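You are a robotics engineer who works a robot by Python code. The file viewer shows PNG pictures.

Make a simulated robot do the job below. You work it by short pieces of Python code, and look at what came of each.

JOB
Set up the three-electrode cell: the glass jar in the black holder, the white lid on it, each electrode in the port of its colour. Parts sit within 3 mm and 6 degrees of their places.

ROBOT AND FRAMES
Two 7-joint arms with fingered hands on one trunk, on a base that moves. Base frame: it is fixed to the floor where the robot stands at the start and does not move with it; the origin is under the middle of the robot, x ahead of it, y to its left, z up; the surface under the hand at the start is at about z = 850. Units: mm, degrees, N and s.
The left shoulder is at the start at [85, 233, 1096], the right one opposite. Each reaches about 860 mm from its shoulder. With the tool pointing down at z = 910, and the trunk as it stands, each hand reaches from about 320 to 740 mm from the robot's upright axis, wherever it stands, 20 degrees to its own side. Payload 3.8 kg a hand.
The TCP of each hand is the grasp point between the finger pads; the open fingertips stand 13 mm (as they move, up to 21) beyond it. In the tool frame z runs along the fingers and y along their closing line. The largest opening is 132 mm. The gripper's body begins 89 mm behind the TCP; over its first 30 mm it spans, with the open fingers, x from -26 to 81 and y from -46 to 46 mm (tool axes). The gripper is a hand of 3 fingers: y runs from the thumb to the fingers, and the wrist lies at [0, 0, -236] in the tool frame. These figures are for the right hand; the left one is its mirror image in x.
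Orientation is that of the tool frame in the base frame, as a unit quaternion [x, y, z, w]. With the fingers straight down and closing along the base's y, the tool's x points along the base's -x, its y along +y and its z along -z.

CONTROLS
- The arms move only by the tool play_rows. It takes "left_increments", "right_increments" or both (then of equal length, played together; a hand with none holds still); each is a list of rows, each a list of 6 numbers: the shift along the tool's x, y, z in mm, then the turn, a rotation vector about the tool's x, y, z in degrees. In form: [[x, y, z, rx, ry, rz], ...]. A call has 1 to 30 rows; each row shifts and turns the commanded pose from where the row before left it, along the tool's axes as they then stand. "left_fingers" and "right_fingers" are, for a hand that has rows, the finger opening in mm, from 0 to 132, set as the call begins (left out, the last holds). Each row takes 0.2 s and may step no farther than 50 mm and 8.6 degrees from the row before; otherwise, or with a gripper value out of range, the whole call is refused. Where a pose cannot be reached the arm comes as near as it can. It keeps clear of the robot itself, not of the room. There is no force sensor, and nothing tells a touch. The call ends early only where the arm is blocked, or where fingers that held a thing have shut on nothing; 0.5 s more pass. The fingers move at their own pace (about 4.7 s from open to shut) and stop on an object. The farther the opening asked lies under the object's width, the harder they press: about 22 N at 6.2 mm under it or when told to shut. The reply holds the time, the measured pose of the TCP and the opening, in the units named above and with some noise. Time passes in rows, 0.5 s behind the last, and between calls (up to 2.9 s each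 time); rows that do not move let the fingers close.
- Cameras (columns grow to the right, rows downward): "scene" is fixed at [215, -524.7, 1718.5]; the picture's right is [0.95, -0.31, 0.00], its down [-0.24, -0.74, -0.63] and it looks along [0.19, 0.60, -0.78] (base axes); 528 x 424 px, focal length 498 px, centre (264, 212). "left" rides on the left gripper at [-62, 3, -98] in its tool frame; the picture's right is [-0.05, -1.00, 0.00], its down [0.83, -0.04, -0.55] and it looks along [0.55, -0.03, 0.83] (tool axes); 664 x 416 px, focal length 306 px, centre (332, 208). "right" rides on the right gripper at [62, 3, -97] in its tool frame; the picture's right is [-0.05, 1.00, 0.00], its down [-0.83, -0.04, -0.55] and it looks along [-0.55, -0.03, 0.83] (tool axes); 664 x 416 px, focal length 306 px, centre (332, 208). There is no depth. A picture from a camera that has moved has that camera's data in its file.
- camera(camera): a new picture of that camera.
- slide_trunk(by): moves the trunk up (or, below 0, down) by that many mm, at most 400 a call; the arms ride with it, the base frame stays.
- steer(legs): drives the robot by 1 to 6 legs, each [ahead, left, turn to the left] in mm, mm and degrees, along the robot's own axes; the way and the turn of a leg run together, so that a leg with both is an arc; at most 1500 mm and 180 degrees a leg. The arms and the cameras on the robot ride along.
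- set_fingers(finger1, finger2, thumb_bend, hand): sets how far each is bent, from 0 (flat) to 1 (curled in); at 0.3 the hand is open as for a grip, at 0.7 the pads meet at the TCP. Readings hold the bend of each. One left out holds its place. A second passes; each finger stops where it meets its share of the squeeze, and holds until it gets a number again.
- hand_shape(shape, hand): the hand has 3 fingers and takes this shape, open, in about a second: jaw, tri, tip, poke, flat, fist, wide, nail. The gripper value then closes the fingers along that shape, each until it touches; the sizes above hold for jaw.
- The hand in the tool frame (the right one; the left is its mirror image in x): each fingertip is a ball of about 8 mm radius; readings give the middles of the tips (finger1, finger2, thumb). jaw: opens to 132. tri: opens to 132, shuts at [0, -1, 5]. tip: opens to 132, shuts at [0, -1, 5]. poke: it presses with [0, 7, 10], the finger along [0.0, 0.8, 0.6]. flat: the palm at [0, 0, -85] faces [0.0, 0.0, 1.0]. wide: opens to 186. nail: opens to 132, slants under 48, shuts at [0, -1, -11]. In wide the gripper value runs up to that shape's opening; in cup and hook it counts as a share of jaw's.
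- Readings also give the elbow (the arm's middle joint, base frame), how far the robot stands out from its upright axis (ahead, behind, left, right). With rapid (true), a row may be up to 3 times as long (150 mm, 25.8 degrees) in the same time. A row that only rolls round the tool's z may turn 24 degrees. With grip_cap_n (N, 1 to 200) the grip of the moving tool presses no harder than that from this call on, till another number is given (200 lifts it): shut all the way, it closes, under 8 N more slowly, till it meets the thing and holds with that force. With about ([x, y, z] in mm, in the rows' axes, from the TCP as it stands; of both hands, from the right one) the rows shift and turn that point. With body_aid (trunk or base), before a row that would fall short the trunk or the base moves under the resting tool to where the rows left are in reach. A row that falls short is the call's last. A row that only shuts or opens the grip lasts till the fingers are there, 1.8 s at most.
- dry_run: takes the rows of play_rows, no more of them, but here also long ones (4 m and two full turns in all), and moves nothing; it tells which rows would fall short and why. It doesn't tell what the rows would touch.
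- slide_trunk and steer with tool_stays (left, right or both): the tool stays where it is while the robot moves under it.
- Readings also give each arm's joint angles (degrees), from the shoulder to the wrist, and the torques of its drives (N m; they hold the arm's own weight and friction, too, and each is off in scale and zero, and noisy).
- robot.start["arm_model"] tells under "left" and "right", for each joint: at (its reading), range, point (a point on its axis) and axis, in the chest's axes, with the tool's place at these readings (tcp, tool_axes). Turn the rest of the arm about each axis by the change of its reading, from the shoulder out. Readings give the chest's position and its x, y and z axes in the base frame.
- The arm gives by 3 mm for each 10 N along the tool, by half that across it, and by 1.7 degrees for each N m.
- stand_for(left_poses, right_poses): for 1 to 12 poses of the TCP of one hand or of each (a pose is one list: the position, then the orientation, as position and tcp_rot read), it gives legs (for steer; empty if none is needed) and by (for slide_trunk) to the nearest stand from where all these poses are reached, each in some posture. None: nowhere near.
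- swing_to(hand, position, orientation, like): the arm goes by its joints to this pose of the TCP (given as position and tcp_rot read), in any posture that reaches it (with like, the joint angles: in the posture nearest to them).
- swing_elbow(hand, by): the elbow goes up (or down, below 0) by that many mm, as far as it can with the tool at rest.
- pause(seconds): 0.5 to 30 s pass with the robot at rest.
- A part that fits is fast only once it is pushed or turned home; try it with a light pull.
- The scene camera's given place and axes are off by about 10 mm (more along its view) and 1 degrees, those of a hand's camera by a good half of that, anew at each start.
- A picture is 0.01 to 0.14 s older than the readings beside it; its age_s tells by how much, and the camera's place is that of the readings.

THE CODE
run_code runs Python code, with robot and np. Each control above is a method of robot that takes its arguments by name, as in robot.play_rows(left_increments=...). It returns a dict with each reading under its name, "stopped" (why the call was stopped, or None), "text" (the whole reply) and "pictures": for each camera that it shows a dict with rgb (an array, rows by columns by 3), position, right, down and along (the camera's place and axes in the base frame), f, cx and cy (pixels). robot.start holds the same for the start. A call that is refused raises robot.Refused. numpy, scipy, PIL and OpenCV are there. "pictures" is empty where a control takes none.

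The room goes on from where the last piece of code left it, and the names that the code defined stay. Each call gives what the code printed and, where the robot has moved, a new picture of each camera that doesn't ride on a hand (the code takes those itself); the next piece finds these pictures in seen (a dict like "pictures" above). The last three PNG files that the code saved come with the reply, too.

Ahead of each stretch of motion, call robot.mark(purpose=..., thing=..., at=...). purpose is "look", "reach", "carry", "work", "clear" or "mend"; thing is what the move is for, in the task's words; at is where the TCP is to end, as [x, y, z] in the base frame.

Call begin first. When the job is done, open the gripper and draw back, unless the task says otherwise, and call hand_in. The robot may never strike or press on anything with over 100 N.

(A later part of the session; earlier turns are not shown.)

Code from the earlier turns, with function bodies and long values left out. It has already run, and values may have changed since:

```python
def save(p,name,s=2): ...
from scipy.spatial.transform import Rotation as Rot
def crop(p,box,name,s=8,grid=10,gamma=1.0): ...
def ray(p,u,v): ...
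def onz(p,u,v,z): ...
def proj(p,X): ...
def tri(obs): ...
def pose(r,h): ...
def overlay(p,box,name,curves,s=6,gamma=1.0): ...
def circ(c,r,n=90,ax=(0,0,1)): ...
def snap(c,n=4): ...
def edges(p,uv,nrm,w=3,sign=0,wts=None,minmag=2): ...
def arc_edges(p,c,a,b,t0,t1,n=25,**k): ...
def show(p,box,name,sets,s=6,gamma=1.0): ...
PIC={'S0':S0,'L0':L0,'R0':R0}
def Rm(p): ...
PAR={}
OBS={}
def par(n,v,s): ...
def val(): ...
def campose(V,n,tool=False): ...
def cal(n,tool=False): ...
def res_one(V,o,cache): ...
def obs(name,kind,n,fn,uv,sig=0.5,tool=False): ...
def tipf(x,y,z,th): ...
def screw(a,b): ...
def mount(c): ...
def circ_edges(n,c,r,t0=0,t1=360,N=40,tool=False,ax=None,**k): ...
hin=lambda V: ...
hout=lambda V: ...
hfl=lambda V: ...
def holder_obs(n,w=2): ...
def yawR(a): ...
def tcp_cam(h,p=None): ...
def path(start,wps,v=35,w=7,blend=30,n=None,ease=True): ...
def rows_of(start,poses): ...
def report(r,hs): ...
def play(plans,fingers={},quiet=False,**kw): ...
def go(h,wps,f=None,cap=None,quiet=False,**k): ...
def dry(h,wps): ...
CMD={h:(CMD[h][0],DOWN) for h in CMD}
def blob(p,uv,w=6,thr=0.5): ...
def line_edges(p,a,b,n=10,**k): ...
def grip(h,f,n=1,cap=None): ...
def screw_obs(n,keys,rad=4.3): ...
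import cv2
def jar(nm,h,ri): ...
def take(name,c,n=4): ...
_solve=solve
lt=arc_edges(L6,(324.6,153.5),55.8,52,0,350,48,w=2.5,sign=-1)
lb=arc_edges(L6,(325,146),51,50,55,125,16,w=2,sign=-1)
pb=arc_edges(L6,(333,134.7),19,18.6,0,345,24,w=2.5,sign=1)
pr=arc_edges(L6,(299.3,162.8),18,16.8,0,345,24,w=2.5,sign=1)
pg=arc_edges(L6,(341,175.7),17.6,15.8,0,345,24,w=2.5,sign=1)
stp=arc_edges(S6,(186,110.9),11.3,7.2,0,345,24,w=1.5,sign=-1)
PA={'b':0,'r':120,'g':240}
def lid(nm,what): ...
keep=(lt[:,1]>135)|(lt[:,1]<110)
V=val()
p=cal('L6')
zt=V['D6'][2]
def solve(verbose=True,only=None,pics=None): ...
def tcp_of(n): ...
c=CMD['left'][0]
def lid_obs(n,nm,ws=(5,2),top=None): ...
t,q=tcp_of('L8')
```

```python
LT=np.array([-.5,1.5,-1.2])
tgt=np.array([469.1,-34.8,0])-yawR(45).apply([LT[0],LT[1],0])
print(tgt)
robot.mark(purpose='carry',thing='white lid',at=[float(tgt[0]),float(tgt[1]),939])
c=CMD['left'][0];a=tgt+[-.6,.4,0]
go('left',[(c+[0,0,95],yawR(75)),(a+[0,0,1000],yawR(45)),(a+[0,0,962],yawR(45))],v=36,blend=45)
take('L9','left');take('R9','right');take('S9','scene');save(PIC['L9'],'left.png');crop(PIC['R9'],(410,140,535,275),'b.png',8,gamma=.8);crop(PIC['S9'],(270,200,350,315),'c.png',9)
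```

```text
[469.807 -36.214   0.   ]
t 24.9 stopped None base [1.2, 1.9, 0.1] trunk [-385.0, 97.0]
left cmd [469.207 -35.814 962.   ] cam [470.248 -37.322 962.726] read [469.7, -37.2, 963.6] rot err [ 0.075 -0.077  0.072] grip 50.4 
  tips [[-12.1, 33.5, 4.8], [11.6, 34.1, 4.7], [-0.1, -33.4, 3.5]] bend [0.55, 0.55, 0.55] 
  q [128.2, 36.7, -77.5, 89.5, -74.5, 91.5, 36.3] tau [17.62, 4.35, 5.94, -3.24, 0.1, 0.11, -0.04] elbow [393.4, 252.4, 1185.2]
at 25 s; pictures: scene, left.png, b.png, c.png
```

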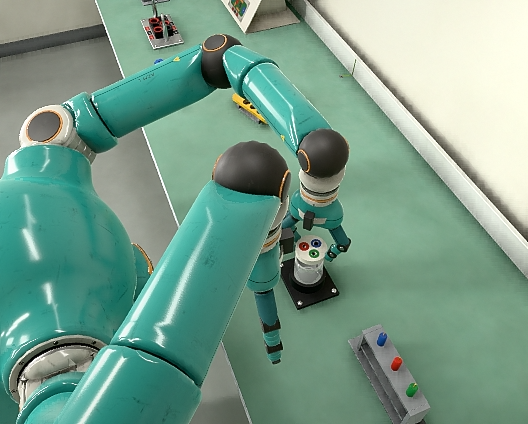

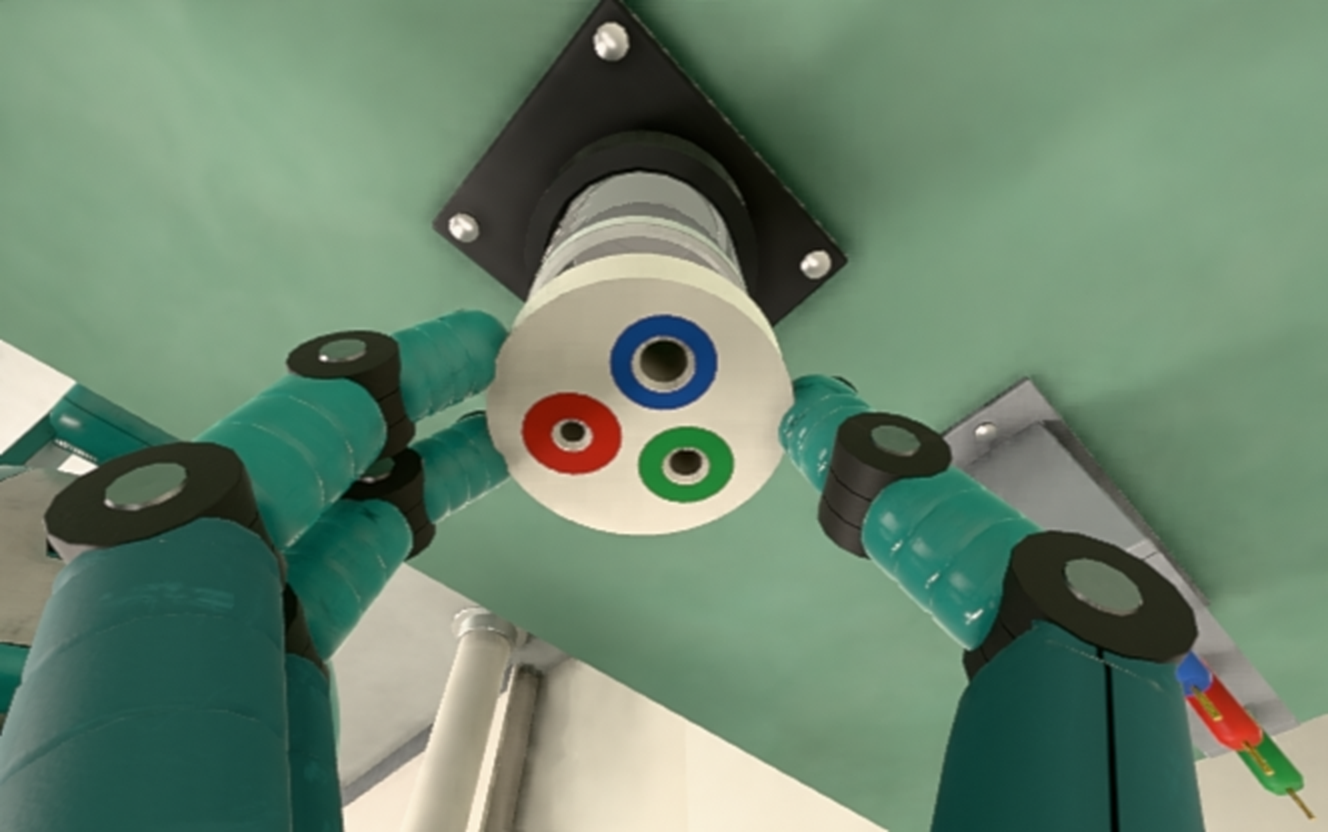

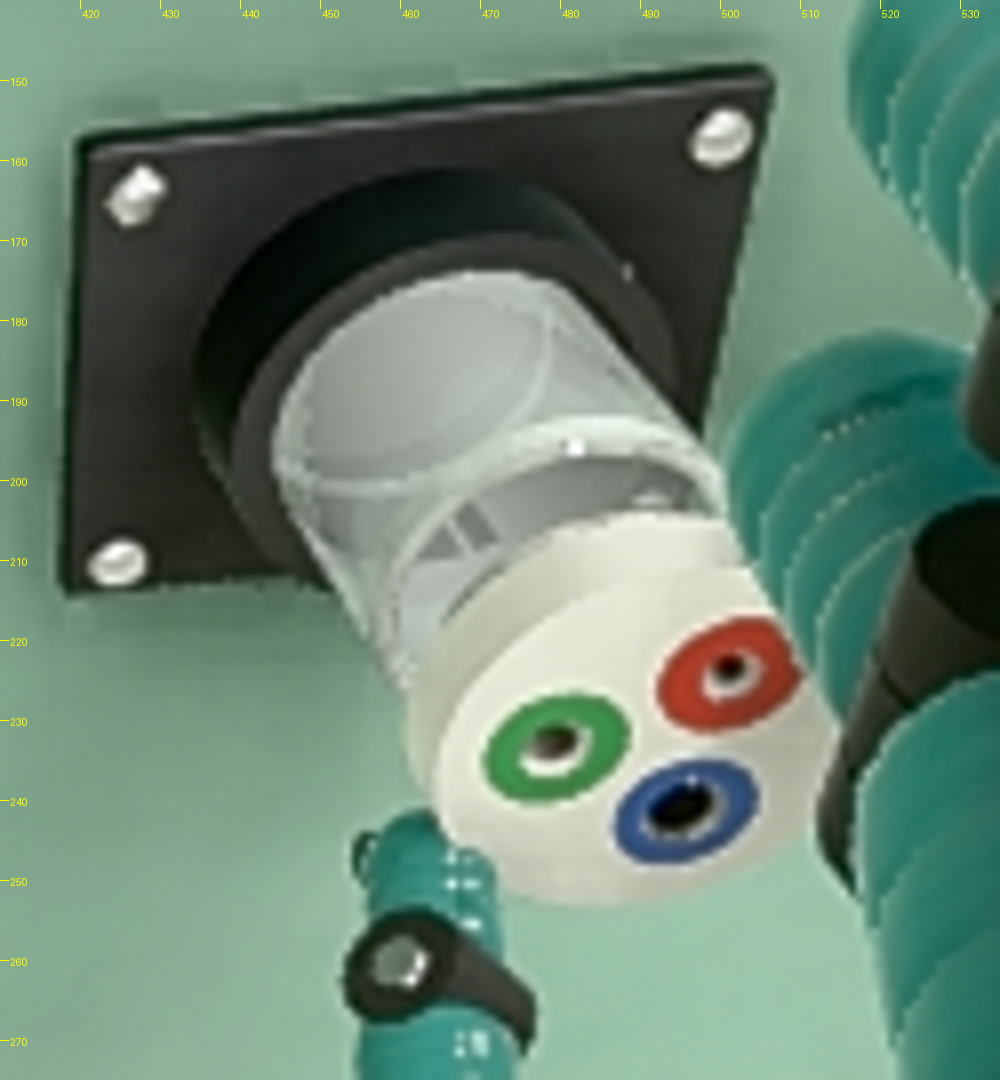

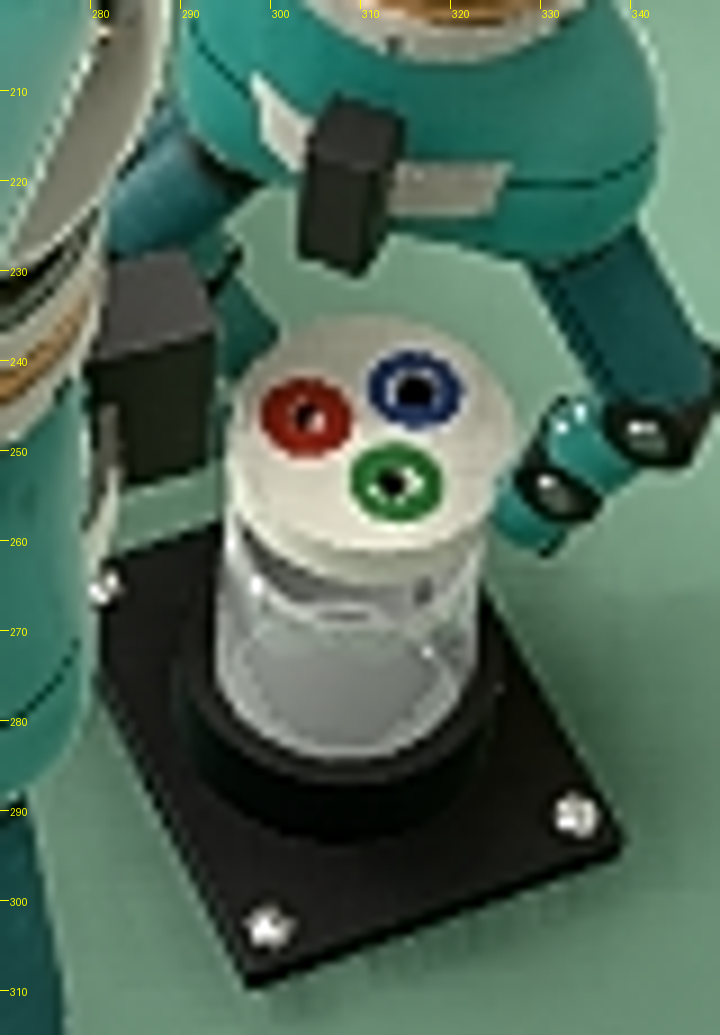

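```python
import time
T=time.time()
screw_obs('L9',['++','+-','-+']);screw_obs('R9',['+-','-+'],4.2);screw_obs('R6',['+-','-+'],4.2)
par('J6',val()['J5'],np.array([5,5,.3,.001,.001]));V=val()
c,r,ax=jar('J6',1,1)(V)
f2=circ_edges('R6',c,24,0,360,40,sign=1,w=2);f3=circ_edges('R6',c,27.3,-60,50,24,sign=-1,w=2)
obs('ji','circ','R6',jar('J6',1,1),f2,.4);obs('jo','circ','R6',jar('J6',1,0),f3,.4)
obs('ji','circ','S6',jar('J6',1,5),circ_edges('S6',c,24,0,360,30,sign=1,w=1.5),.4)
for n in('R6','R9'): obs('hout','circ',n,hout,circ_edges(n,*hout(V),150,280,24,sign=-1,w=2,minmag=1),.4)
par('D9',[469.5,-35.5,964,0,0,28.7],np.array([5,5,5,.03,.03,5]))
e=lid_obs('L9','D9');f=lid_obs('R9','D9',(2,1.5));g=lid_obs('S9','D9',(1.5,1.2))
o=OBS[('R9','pr')];obs('pr','circ','R9',o[2],o[3][o[3][:,0]<506],.4)
solve(only=['D9','J6','H','Dd','Jd','left','right'],pics=['L9','R9','S9','R6','S6'])
t,q=tcp_of('L9');print('lid top in tool',q.inv().apply(val()['D9'][:3]-t),t,time.time()-T)
V=val();D=V['D9']
overlay(cal('R9'),(440,180,525,265),'b.png',[circ(*jar('J6',1,1)(V)[:2]),circ(D[:3],29.2),circ(D[:3]-[0,0,12],29.2),circ(D[:3]-[0,0,22.5],23)],12)
overlay(cal('L9'),(235,75,410,280),'a.png',[circ(*jar('J6',1,1)(V)[:2]),circ(D[:3],29.2),circ(D[:3]-[0,0,12],29.2),circ(D[:3]-[0,0,22.5],23)],6)
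```

```text
L9 ++ [305.699  20.941] [-0.582  0.019]
L9 +- [408.174 132.393] [-0.786 -0.326]
L9 -+ [232.037 114.006] [-0.762  0.04 ]
R9 +- [424.857 210.496] [0.071 0.255]
R9 -+ [500.366 157.295] [0.18  0.031]
R6 +- [424.782 210.431] [0.155 0.264]
R6 -+ [500.181 157.218] [0.186 0.022]
left [ 2.637 -3.285 -1.56   0.339  0.006  0.397] +- [0.4   0.335 0.489 0.116 0.088 0.067]
right [-4.013  5.677 -6.826  0.167 -0.234  0.081] +- [0.416 0.345 0.52  0.104 0.09  0.076]
H [468.84  -34.372] +- [0.365 0.394]
Jd [27.273 23.875 68.261 27.11  27.937 23.552] +- [0.081 0.066 0.367 0.112 0.377 0.234]
Dd [29.194 11.98  13.479  9.563] +- [0.132 0.313 0.1   0.036]
J6 [469.601 -34.541 859.759   0.001  -0.001] +- [0.564 0.57  0.292 0.001 0.001]
D9 [469.722 -36.198 963.878   0.004  -0.     28.739] +- [0.363 0.42  0.529 0.007 0.007 0.425]
{'S6.lt': 0.09, 'S6.pb': 0.15, 'S6.pr': 0.1, 'S6.pg': 0.07, 'S6.lb': 0.18, 'L9.s++': 0.11, 'L9.s+-': 0.15, 'L9.s-+': 0.09, 'R9.s+-': 0.11, 'R9.s-+': 0.03, 'R6.s+-': 0.07, 'R6.s-+': 0.07, 'R6.ji': 0.25, 'R6.jo': 0.14, 'S6.ji': 0.12, 'R6.hout': 0.15, 'R9.hout': 0.39, 'L9.pb': 0.11, 'L9.pr': 0.07, 'L9.pg': 0.08, 'R9.pb': 0.11, 'R9.pr': 0.1, 'R9.pg': 0.11, 'S9.pb': 0.1, 'S9.pr': 0.13, 'S9.pg': 0.13}
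lid top in tool [-0.439  1.42  -0.991] [470.419 -37.51  962.886] 9.539296627044678
at 25 s; pictures: b.png, a.png
```

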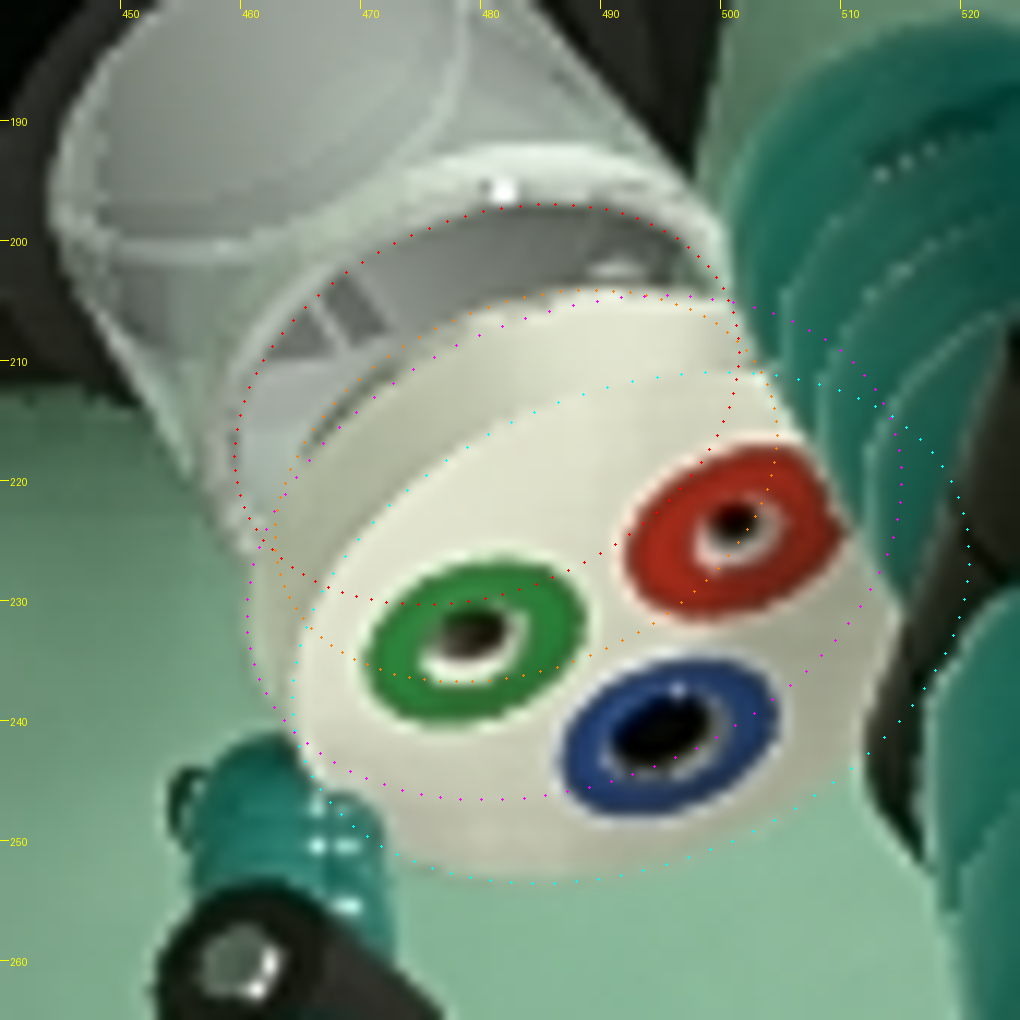

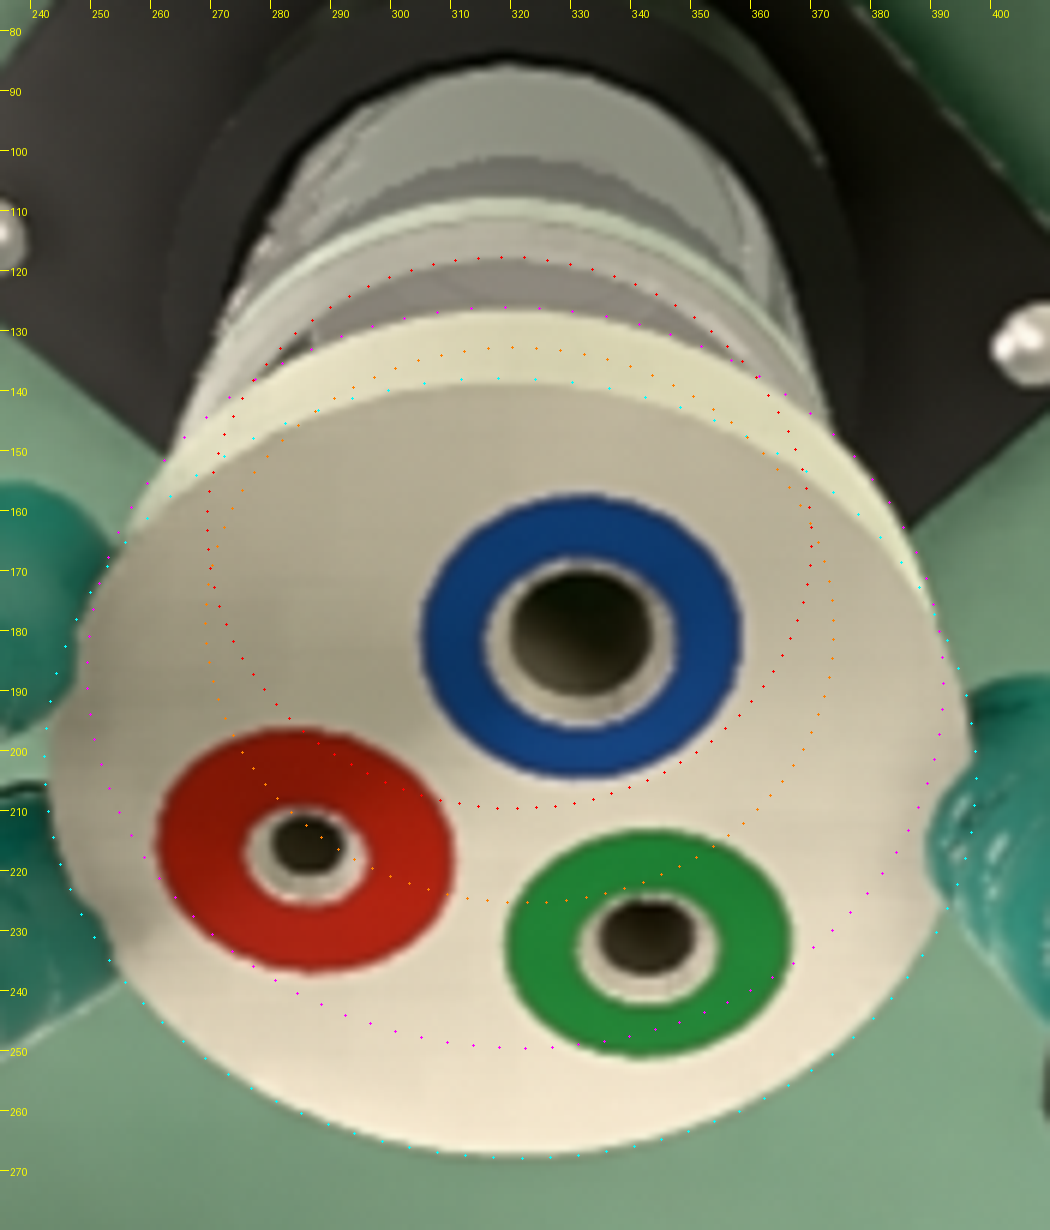

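```python
c=CMD['left'][0]
go('left',[(c+[-.3,1.6,-7],yawR(45)),(c+[-.3,1.6,-17.5],yawR(45))],v=7,blend=4)
def lid_meas(i,guess):
    take(f'L{i}','left');take(f'R{i}','right');take(f'S{i}','scene')
    screw_obs(f'L{i}',['++','+-','-+']);screw_obs(f'R{i}',['+-','-+'],4.2)
    par(f'D{i}',guess,np.array([5,5,5,.03,.03,5]))
    lid_obs(f'L{i}',f'D{i}');lid_obs(f'R{i}',f'D{i}',(2.5,1.5));lid_obs(f'S{i}',f'D{i}',(1.5,1.2))
    o=OBS[(f'R{i}','pr')];obs('pr','circ',f'R{i}',o[2],o[3][o[3][:,0]<501],.4)
    solve(only=[f'D{i}','J6','H'],pics=[f'L{i}',f'R{i}',f'S{i}'])
    t,q=tcp_of(f'L{i}');print('lid top in tool',q.inv().apply(val()[f'D{i}'][:3]-t),t)
    crop(PIC[f'L{i}'],(190,10,450,290),'a.png',4);crop(PIC[f'R{i}'],(410,140,535,275),'b.png',8)
lid_meas(10,[469.4,-34.6,946.4,0,0,28.7])
```

```text
t 26.1 stopped None base [1.2, 1.9, 0.1] trunk [-385.0, 97.0]
left cmd [468.907 -34.214 944.5  ] cam [471.694 -35.146 949.576] read [471.0, -34.3, 946.9] rot err [-0.058 -0.235  0.212] grip 50.4 
  tips [[-12.0, 33.4, 4.3], [11.6, 34.1, 4.7], [-0.1, -33.4, 3.5]] bend [0.55, 0.55, 0.55] 
  q [126.7, 36.9, -78.2, 90.6, -75.9, 90.1, 36.6] tau [15.52, 2.69, 4.6, -2.96, 0.0, 0.08, -0.01] elbow [396.1, 254.9, 1176.5]
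L10 ++ [304.926  26.997] [-0.05  -0.519]
L10 +- [413.061 143.607] [ 0.493 -0.041]
L10 -+ [227.157 124.856] [-0.412  0.516]
R10 +- [424.771 210.492] [-0.361  0.642]
R10 -+ [500.091 157.36 ] [-0.217  0.564]
H [468.829 -34.284] +- [0.342 0.368]
J6 [469.568 -34.466 859.762   0.001  -0.001] +- [0.543 0.554 0.291 0.001 0.001]
D10 [470.318 -34.24  949.742  -0.029  -0.023  28.804] +- [0.341 0.394 0.529 0.007 0.007 0.427]
{'L10.s++': 0.12, 'L10.s+-': 0.09, 'L10.s-+': 0.21, 'R10.s+-': 0.22, 'R10.s-+': 0.16, 'L10.pb': 0.11, 'L10.pr': 0.15, 'L10.pg': 0.14, 'R10.pb': 0.94, 'R10.pr': 0.18, 'R10.pg': 0.17, 'S10.pb': 0.13, 'S10.pr': 0.15, 'S10.pg': 0.1}
lid top in tool [ 0.235  1.501 -0.933] [471.553 -35.132 948.815]
at 26 s; pictures: scene, a.png, b.png
```

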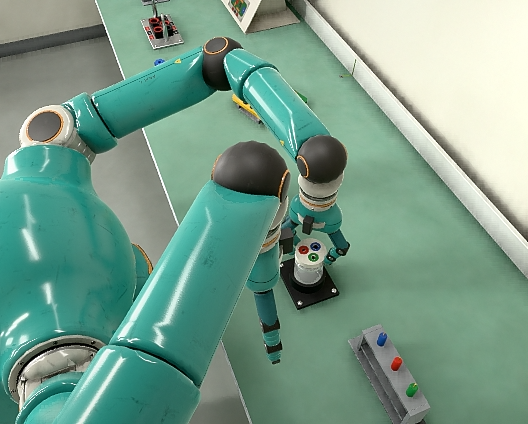

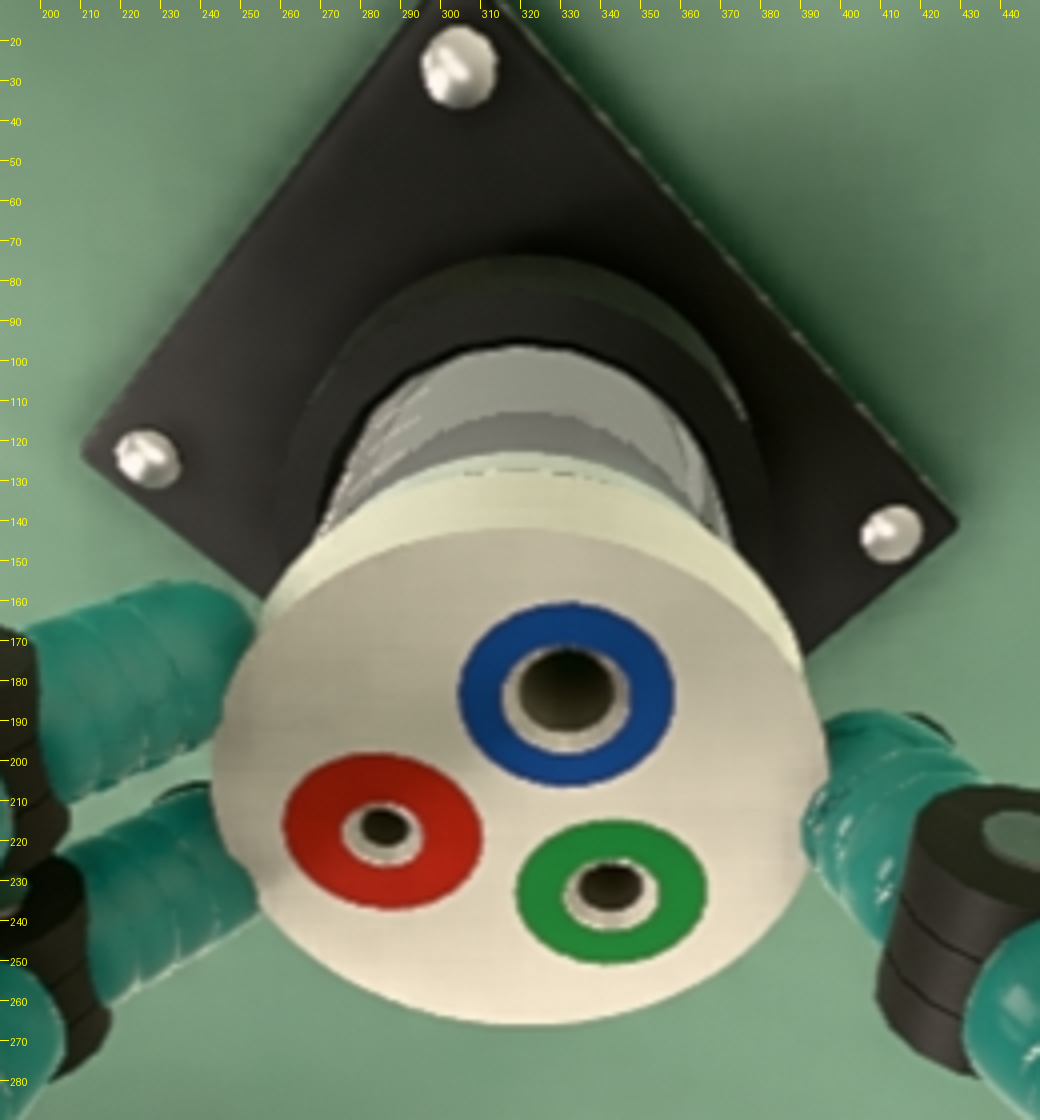

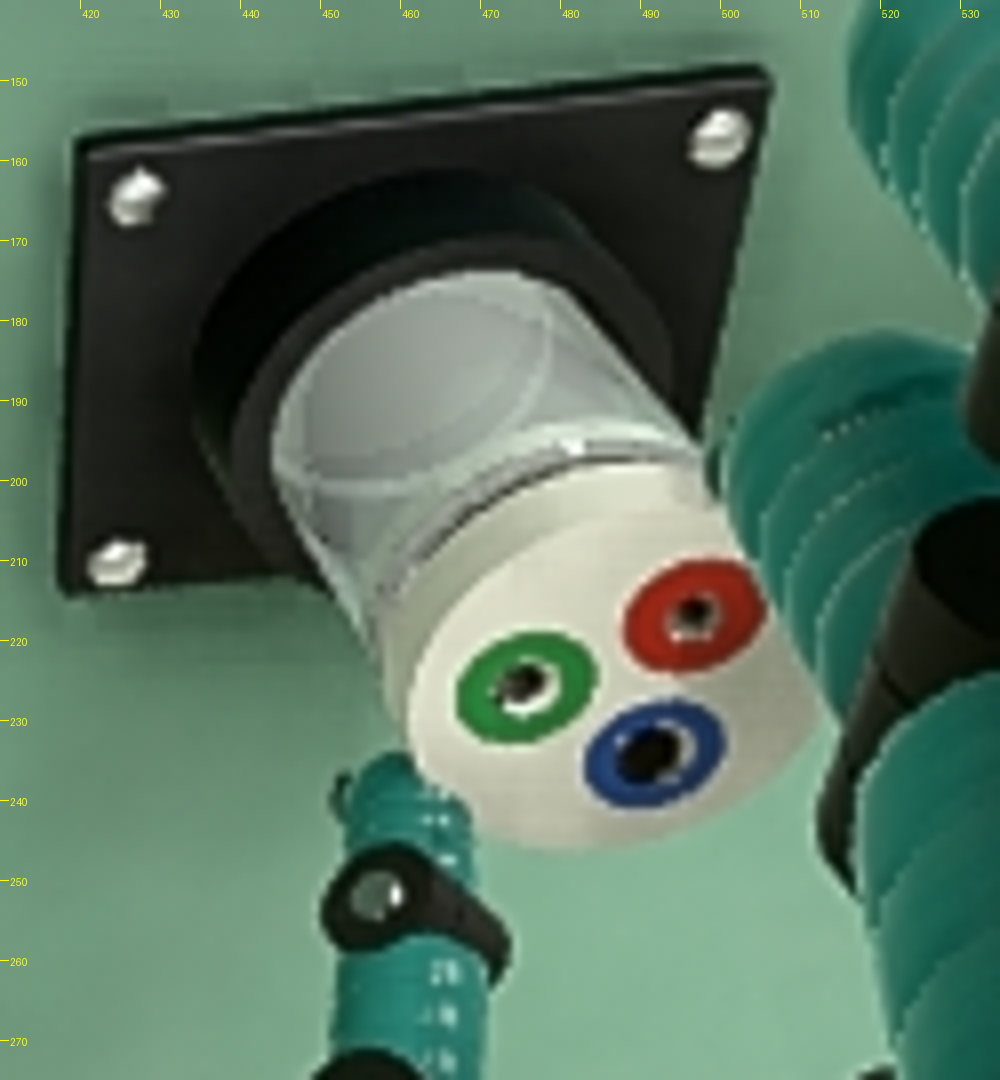

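```python
robot.mark(purpose='mend',thing='white lid',at=[469.5,-36,948])
c=CMD['left'][0]
play({'left':[(c+[-.1,-.1,2],yawR(45)),(c+[-.6,-.5,3],yawR(45))]})
lid_meas(11,[469.2,-34.8,949.4,0,0,28.7])
```

```text
t 26.8 stopped None base [1.2, 1.9, 0.1] trunk [-385.0, 97.0]
left cmd [468.307 -34.714 947.5  ] cam [471.444 -35.165 949.665] read [470.8, -34.4, 947.2] rot err [-0.022 -0.277  0.231] grip 50.4 
  tips [[-12.0, 33.4, 4.3], [11.6, 34.1, 4.7], [-0.1, -33.4, 3.5]] bend [0.55, 0.55, 0.55] 
  q [126.8, 36.9, -78.2, 90.8, -75.9, 90.1, 36.7] tau [16.86, 2.45, 5.04, -2.91, 0.3, 0.19, -0.11] elbow [396.1, 254.9, 1176.5]
L11 ++ [305.112  26.573] [-0.068 -0.458]
L11 +- [413.142 143.323] [0.42  0.067]
L11 -+ [227.249 124.402] [-0.382  0.354]
R11 +- [424.875 210.551] [-0.31   0.564]
R11 -+ [500.359 157.402] [-0.061  0.56 ]
H [468.811 -34.253] +- [0.325 0.351]
J6 [469.55  -34.415 859.761   0.001  -0.001] +- [0.53  0.543 0.291 0.001 0.001]
D11 [470.257 -34.233 949.979  -0.037  -0.027  28.925] +- [0.326 0.376 0.519 0.007 0.006 0.425]
{'L11.s++': 0.06, 'L11.s+-': 0.03, 'L11.s-+': 0.15, 'R11.s+-': 0.13, 'R11.s-+': 0.07, 'L11.pb': 0.16, 'L11.pr': 0.09, 'L11.pg': 0.1, 'R11.pb': 0.13, 'R11.pr': 0.12, 'R11.pg': 0.12, 'S11.pb': 0.09, 'S11.pr': 0.13, 'S11.pg': 0.11}
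lid top in tool [-0.007  1.428 -1.083] [471.271 -35.244 948.9  ]
at 27 s; pictures: scene, a.png, b.png
```

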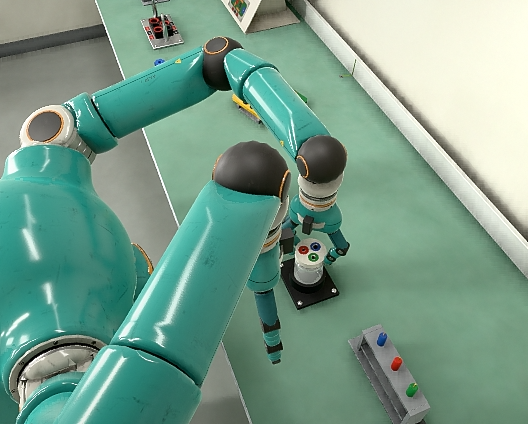

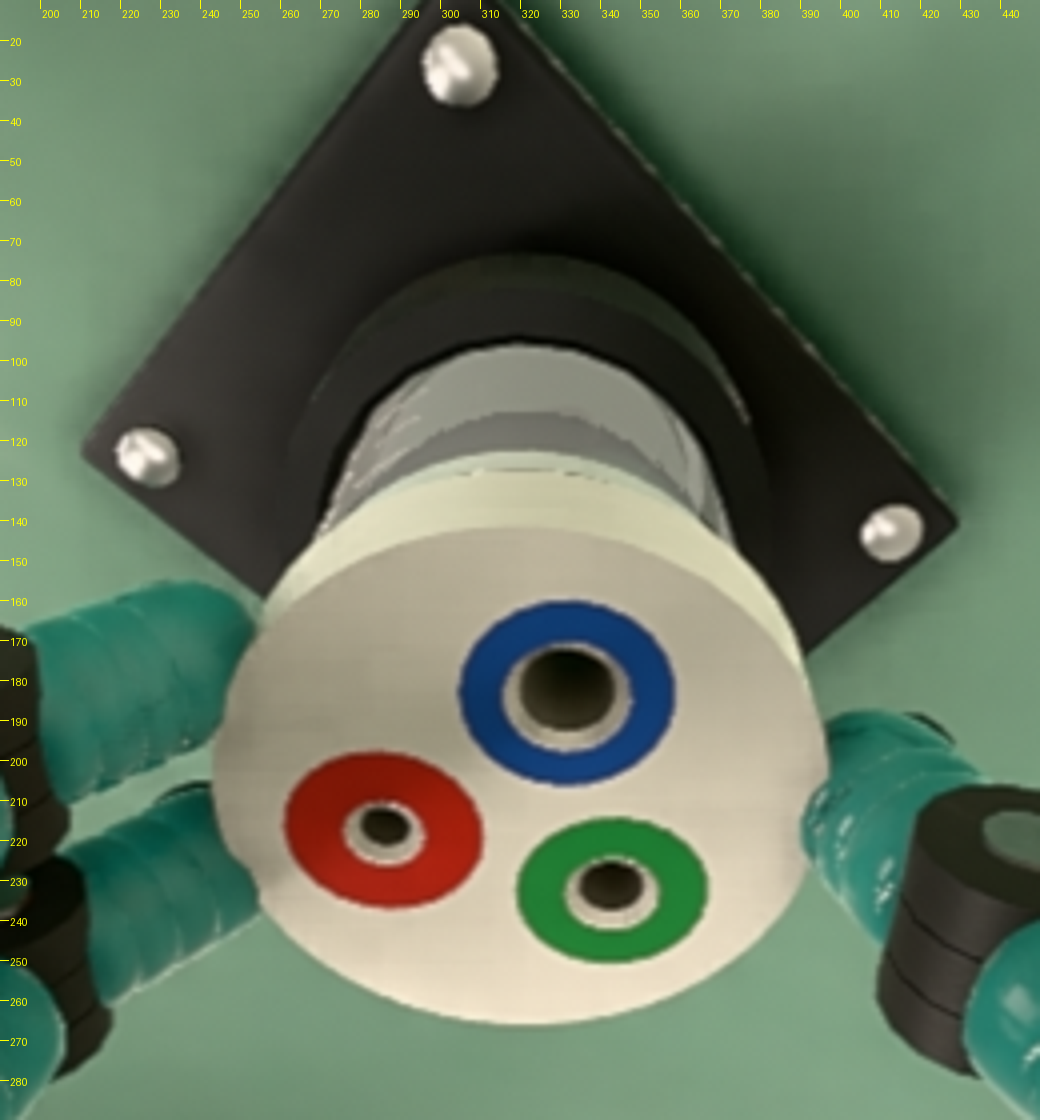

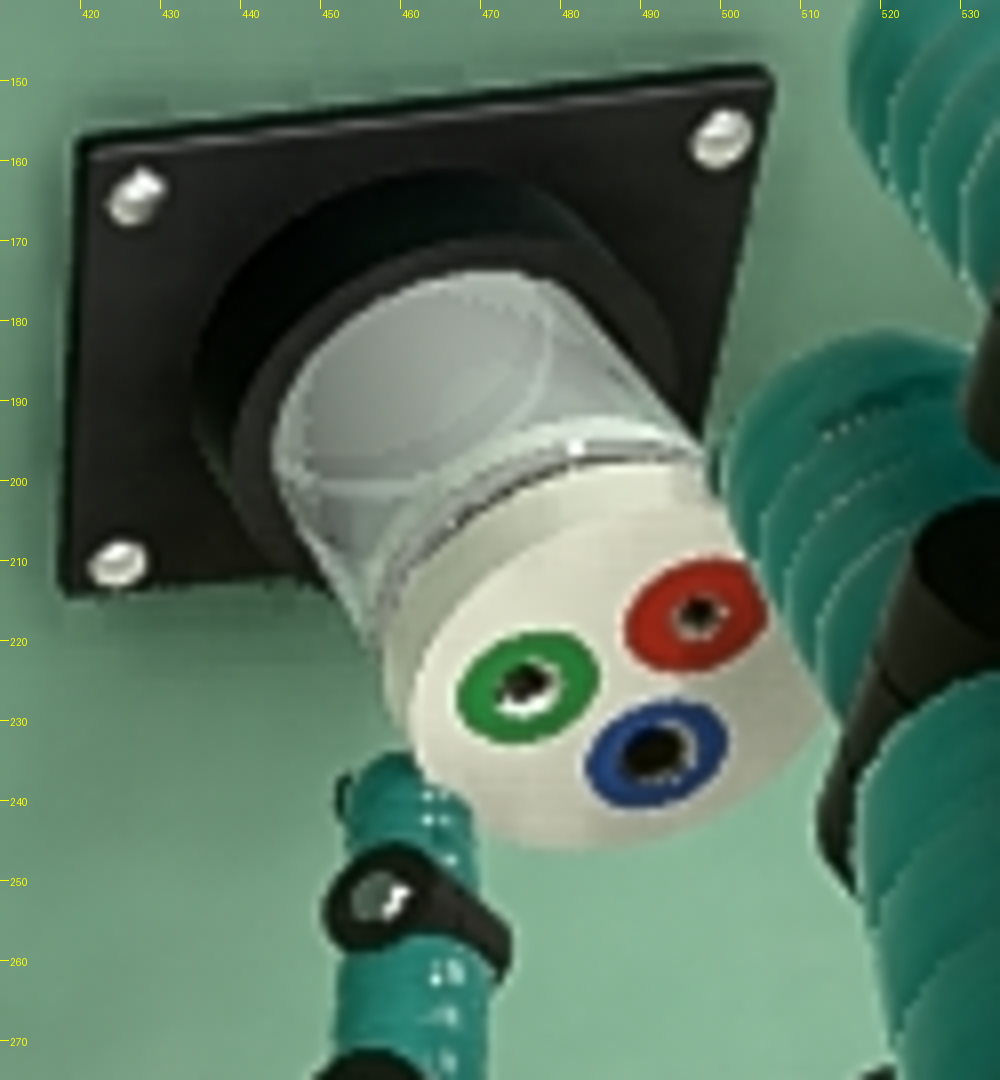

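```python
c=CMD['left'][0]
Rl=Rot.from_rotvec([-0.023,0.032,0])
print(Rl.apply([-.035,-.026,1]))
go('left',[(c+[0,-.2,3.5],Rl*yawR(45))],n=2,ease=False)
lid_meas(12,[469,-35,952,0,0,28.7])
```

```text
[-0.003 -0.003  1.001]
t 27.5 stopped None base [1.2, 1.9, 0.1] trunk [-385.0, 97.0]
left cmd [468.307 -34.914 951.   ] cam [470.743 -35.59  950.453] read [470.0, -35.5, 950.9] rot err [0.113 0.086 0.155] grip 50.4 
  tips [[-12.0, 33.4, 4.3], [12.4, 33.4, 5.4], [-0.1, -33.4, 3.5]] bend [0.55, 0.55, 0.55] 
  q [126.0, 37.2, -77.3, 89.6, -74.2, 90.3, 35.3] tau [18.36, 3.89, 6.24, -3.36, 0.28, 0.24, -0.1] elbow [399.5, 256.2, 1174.3]
L12 ++ [307.689  16.752] [ 0.418 -0.302]
L12 +- [416.569 136.267] [0.531 0.06 ]
L12 -+ [229.373 116.249] [0.127 0.046]
R12 +- [424.808 210.438] [ 0.953 -0.257]
R12 -+ [500.318 157.2  ] [ 1.354 -0.743]
H [468.805 -34.228] +- [0.313 0.338]
J6 [469.586 -34.354 859.766   0.001  -0.001] +- [0.521 0.535 0.291 0.001 0.001]
D12 [469.658 -34.349 950.807   0.032   0.018  28.84 ] +- [0.316 0.364 0.509 0.007 0.006 0.424]
{'L12.s++': 0.03, 'L12.s+-': 0.09, 'L12.s-+': 0.02, 'R12.s+-': 0.16, 'R12.s-+': 0.08, 'L12.pb': 0.11, 'L12.pr': 0.08, 'L12.pg': 0.11, 'R12.pb': 0.09, 'R12.pr': 0.12, 'R12.pg': 0.12, 'S12.pb': 0.08, 'S12.pr': 0.13, 'S12.pg': 0.12}
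lid top in tool [-0.27  1.34 -0.79] [470.392 -35.502 950.016]
at 28 s; pictures: scene, a.png, b.png
```

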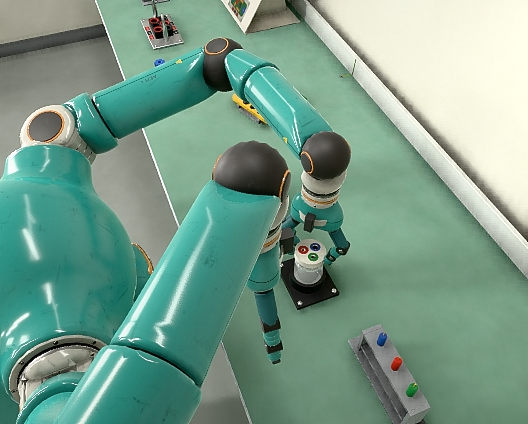

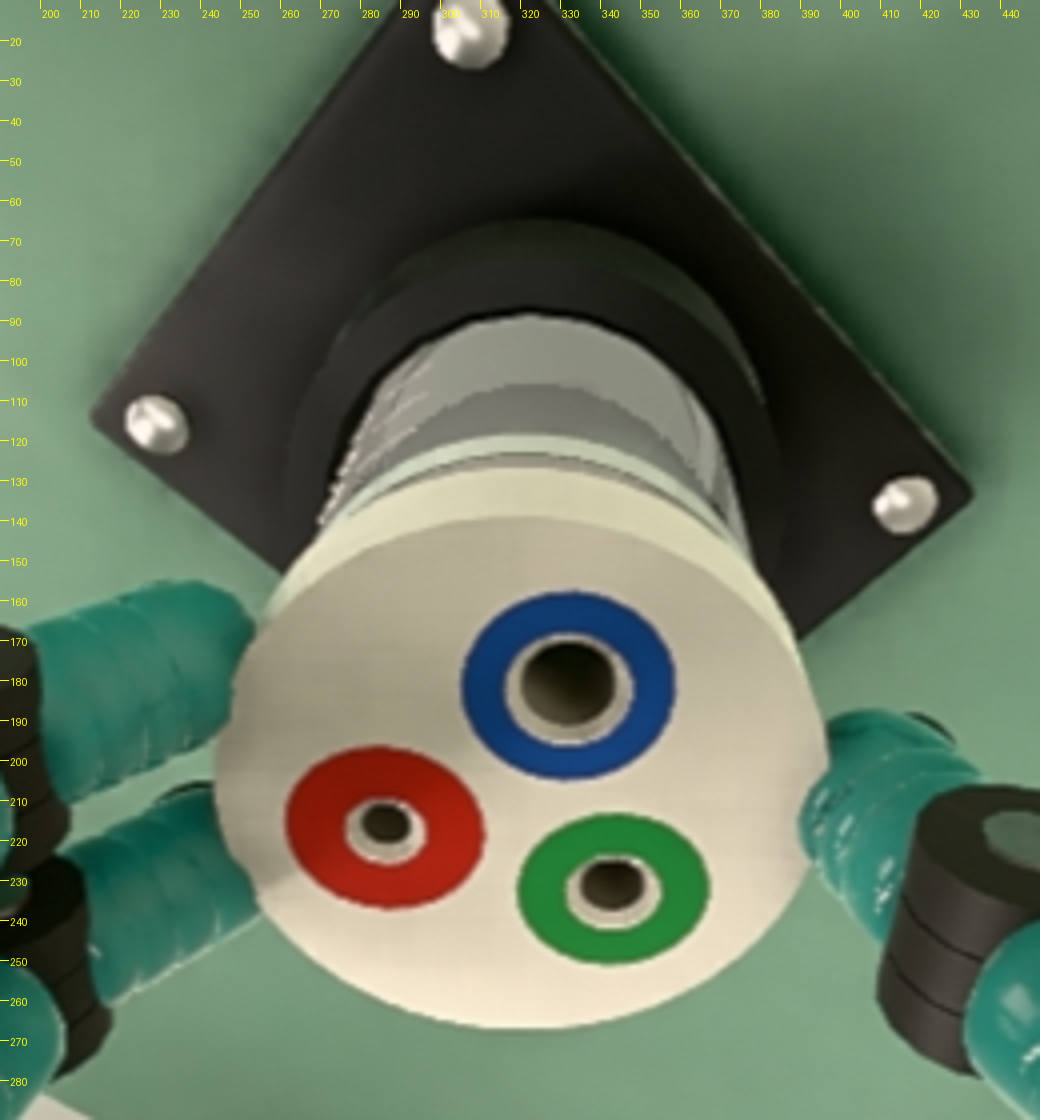

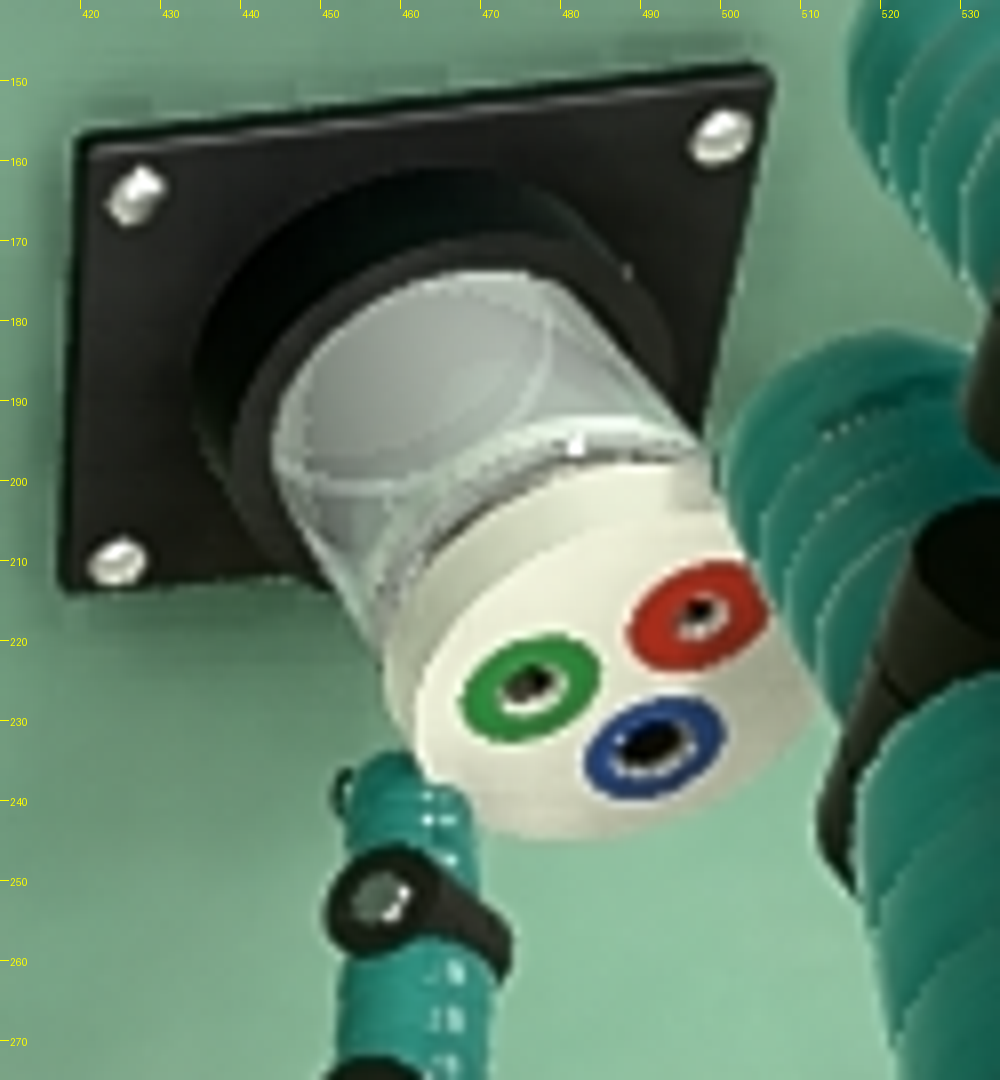

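```python
robot.mark(purpose='carry',thing='white lid',at=[470,-35.5,939])
Rh=Rot.from_rotvec(Rl.as_rotvec()*.5)
play({'left':[(np.array([468.2,-34.9,949.]),Rh*yawR(45)),(np.array([467.9,-34.9,947.]),yawR(45)),(np.array([467.8,-34.9,944.]),yawR(45))]})
lid_meas(13,[469.6,-34.4,946.5,0,0,28.7])
```

```text
t 28.4 stopped None base [1.2, 1.9, 0.1] trunk [-385.0, 97.0]
left cmd [467.8 -34.9 944. ] cam [469.193 -35.448 945.058] read [469.9, -35.7, 947.2] rot err [-0.323 -0.061  0.214] grip 50.2 
  tips [[-12.0, 33.4, 4.3], [12.4, 33.4, 5.4], [-0.6, -33.5, 4.6]] bend [0.55, 0.55, 0.55] 
  q [126.4, 37.0, -78.0, 91.2, -76.0, 89.7, 36.9] tau [15.94, 2.57, 4.26, -2.9, 0.33, 0.05, -0.15] elbow [394.8, 257.7, 1173.5]
L13 ++ [305.899  22.038] [-0.986 -0.181]
L13 +- [415.633 141.379] [-1.417 -0.965]
L13 -+ [226.572 122.143] [-0.292 -0.685]
R13 +- [424.788 210.482] [ 0.99  -0.304]
R13 -+ [500.152 157.363] [ 1.256 -0.675]
H [468.791 -34.178] +- [0.303 0.328]
J6 [469.578 -34.314 859.767   0.001  -0.001] +- [0.514 0.529 0.291 0.001 0.001]
D13 [469.531 -33.997 947.459   0.081   0.083  28.761] +- [0.306 0.353 0.505 0.007 0.007 0.42 ]
{'L13.s++': 0.06, 'L13.s+-': 0.23, 'L13.s-+': 0.1, 'R13.s+-': 0.09, 'R13.s-+': 0.1, 'L13.pb': 0.13, 'L13.pr': 0.19, 'L13.pg': 0.21, 'R13.pb': 0.21, 'R13.pr': 0.18, 'R13.pg': 0.18, 'S13.pb': 0.2, 'S13.pr': 0.15, 'S13.pg': 0.15}
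lid top in tool [-1.247  1.227 -1.423] [469.524 -35.755 946.047]
at 28 s; pictures: scene, a.png, b.png
```

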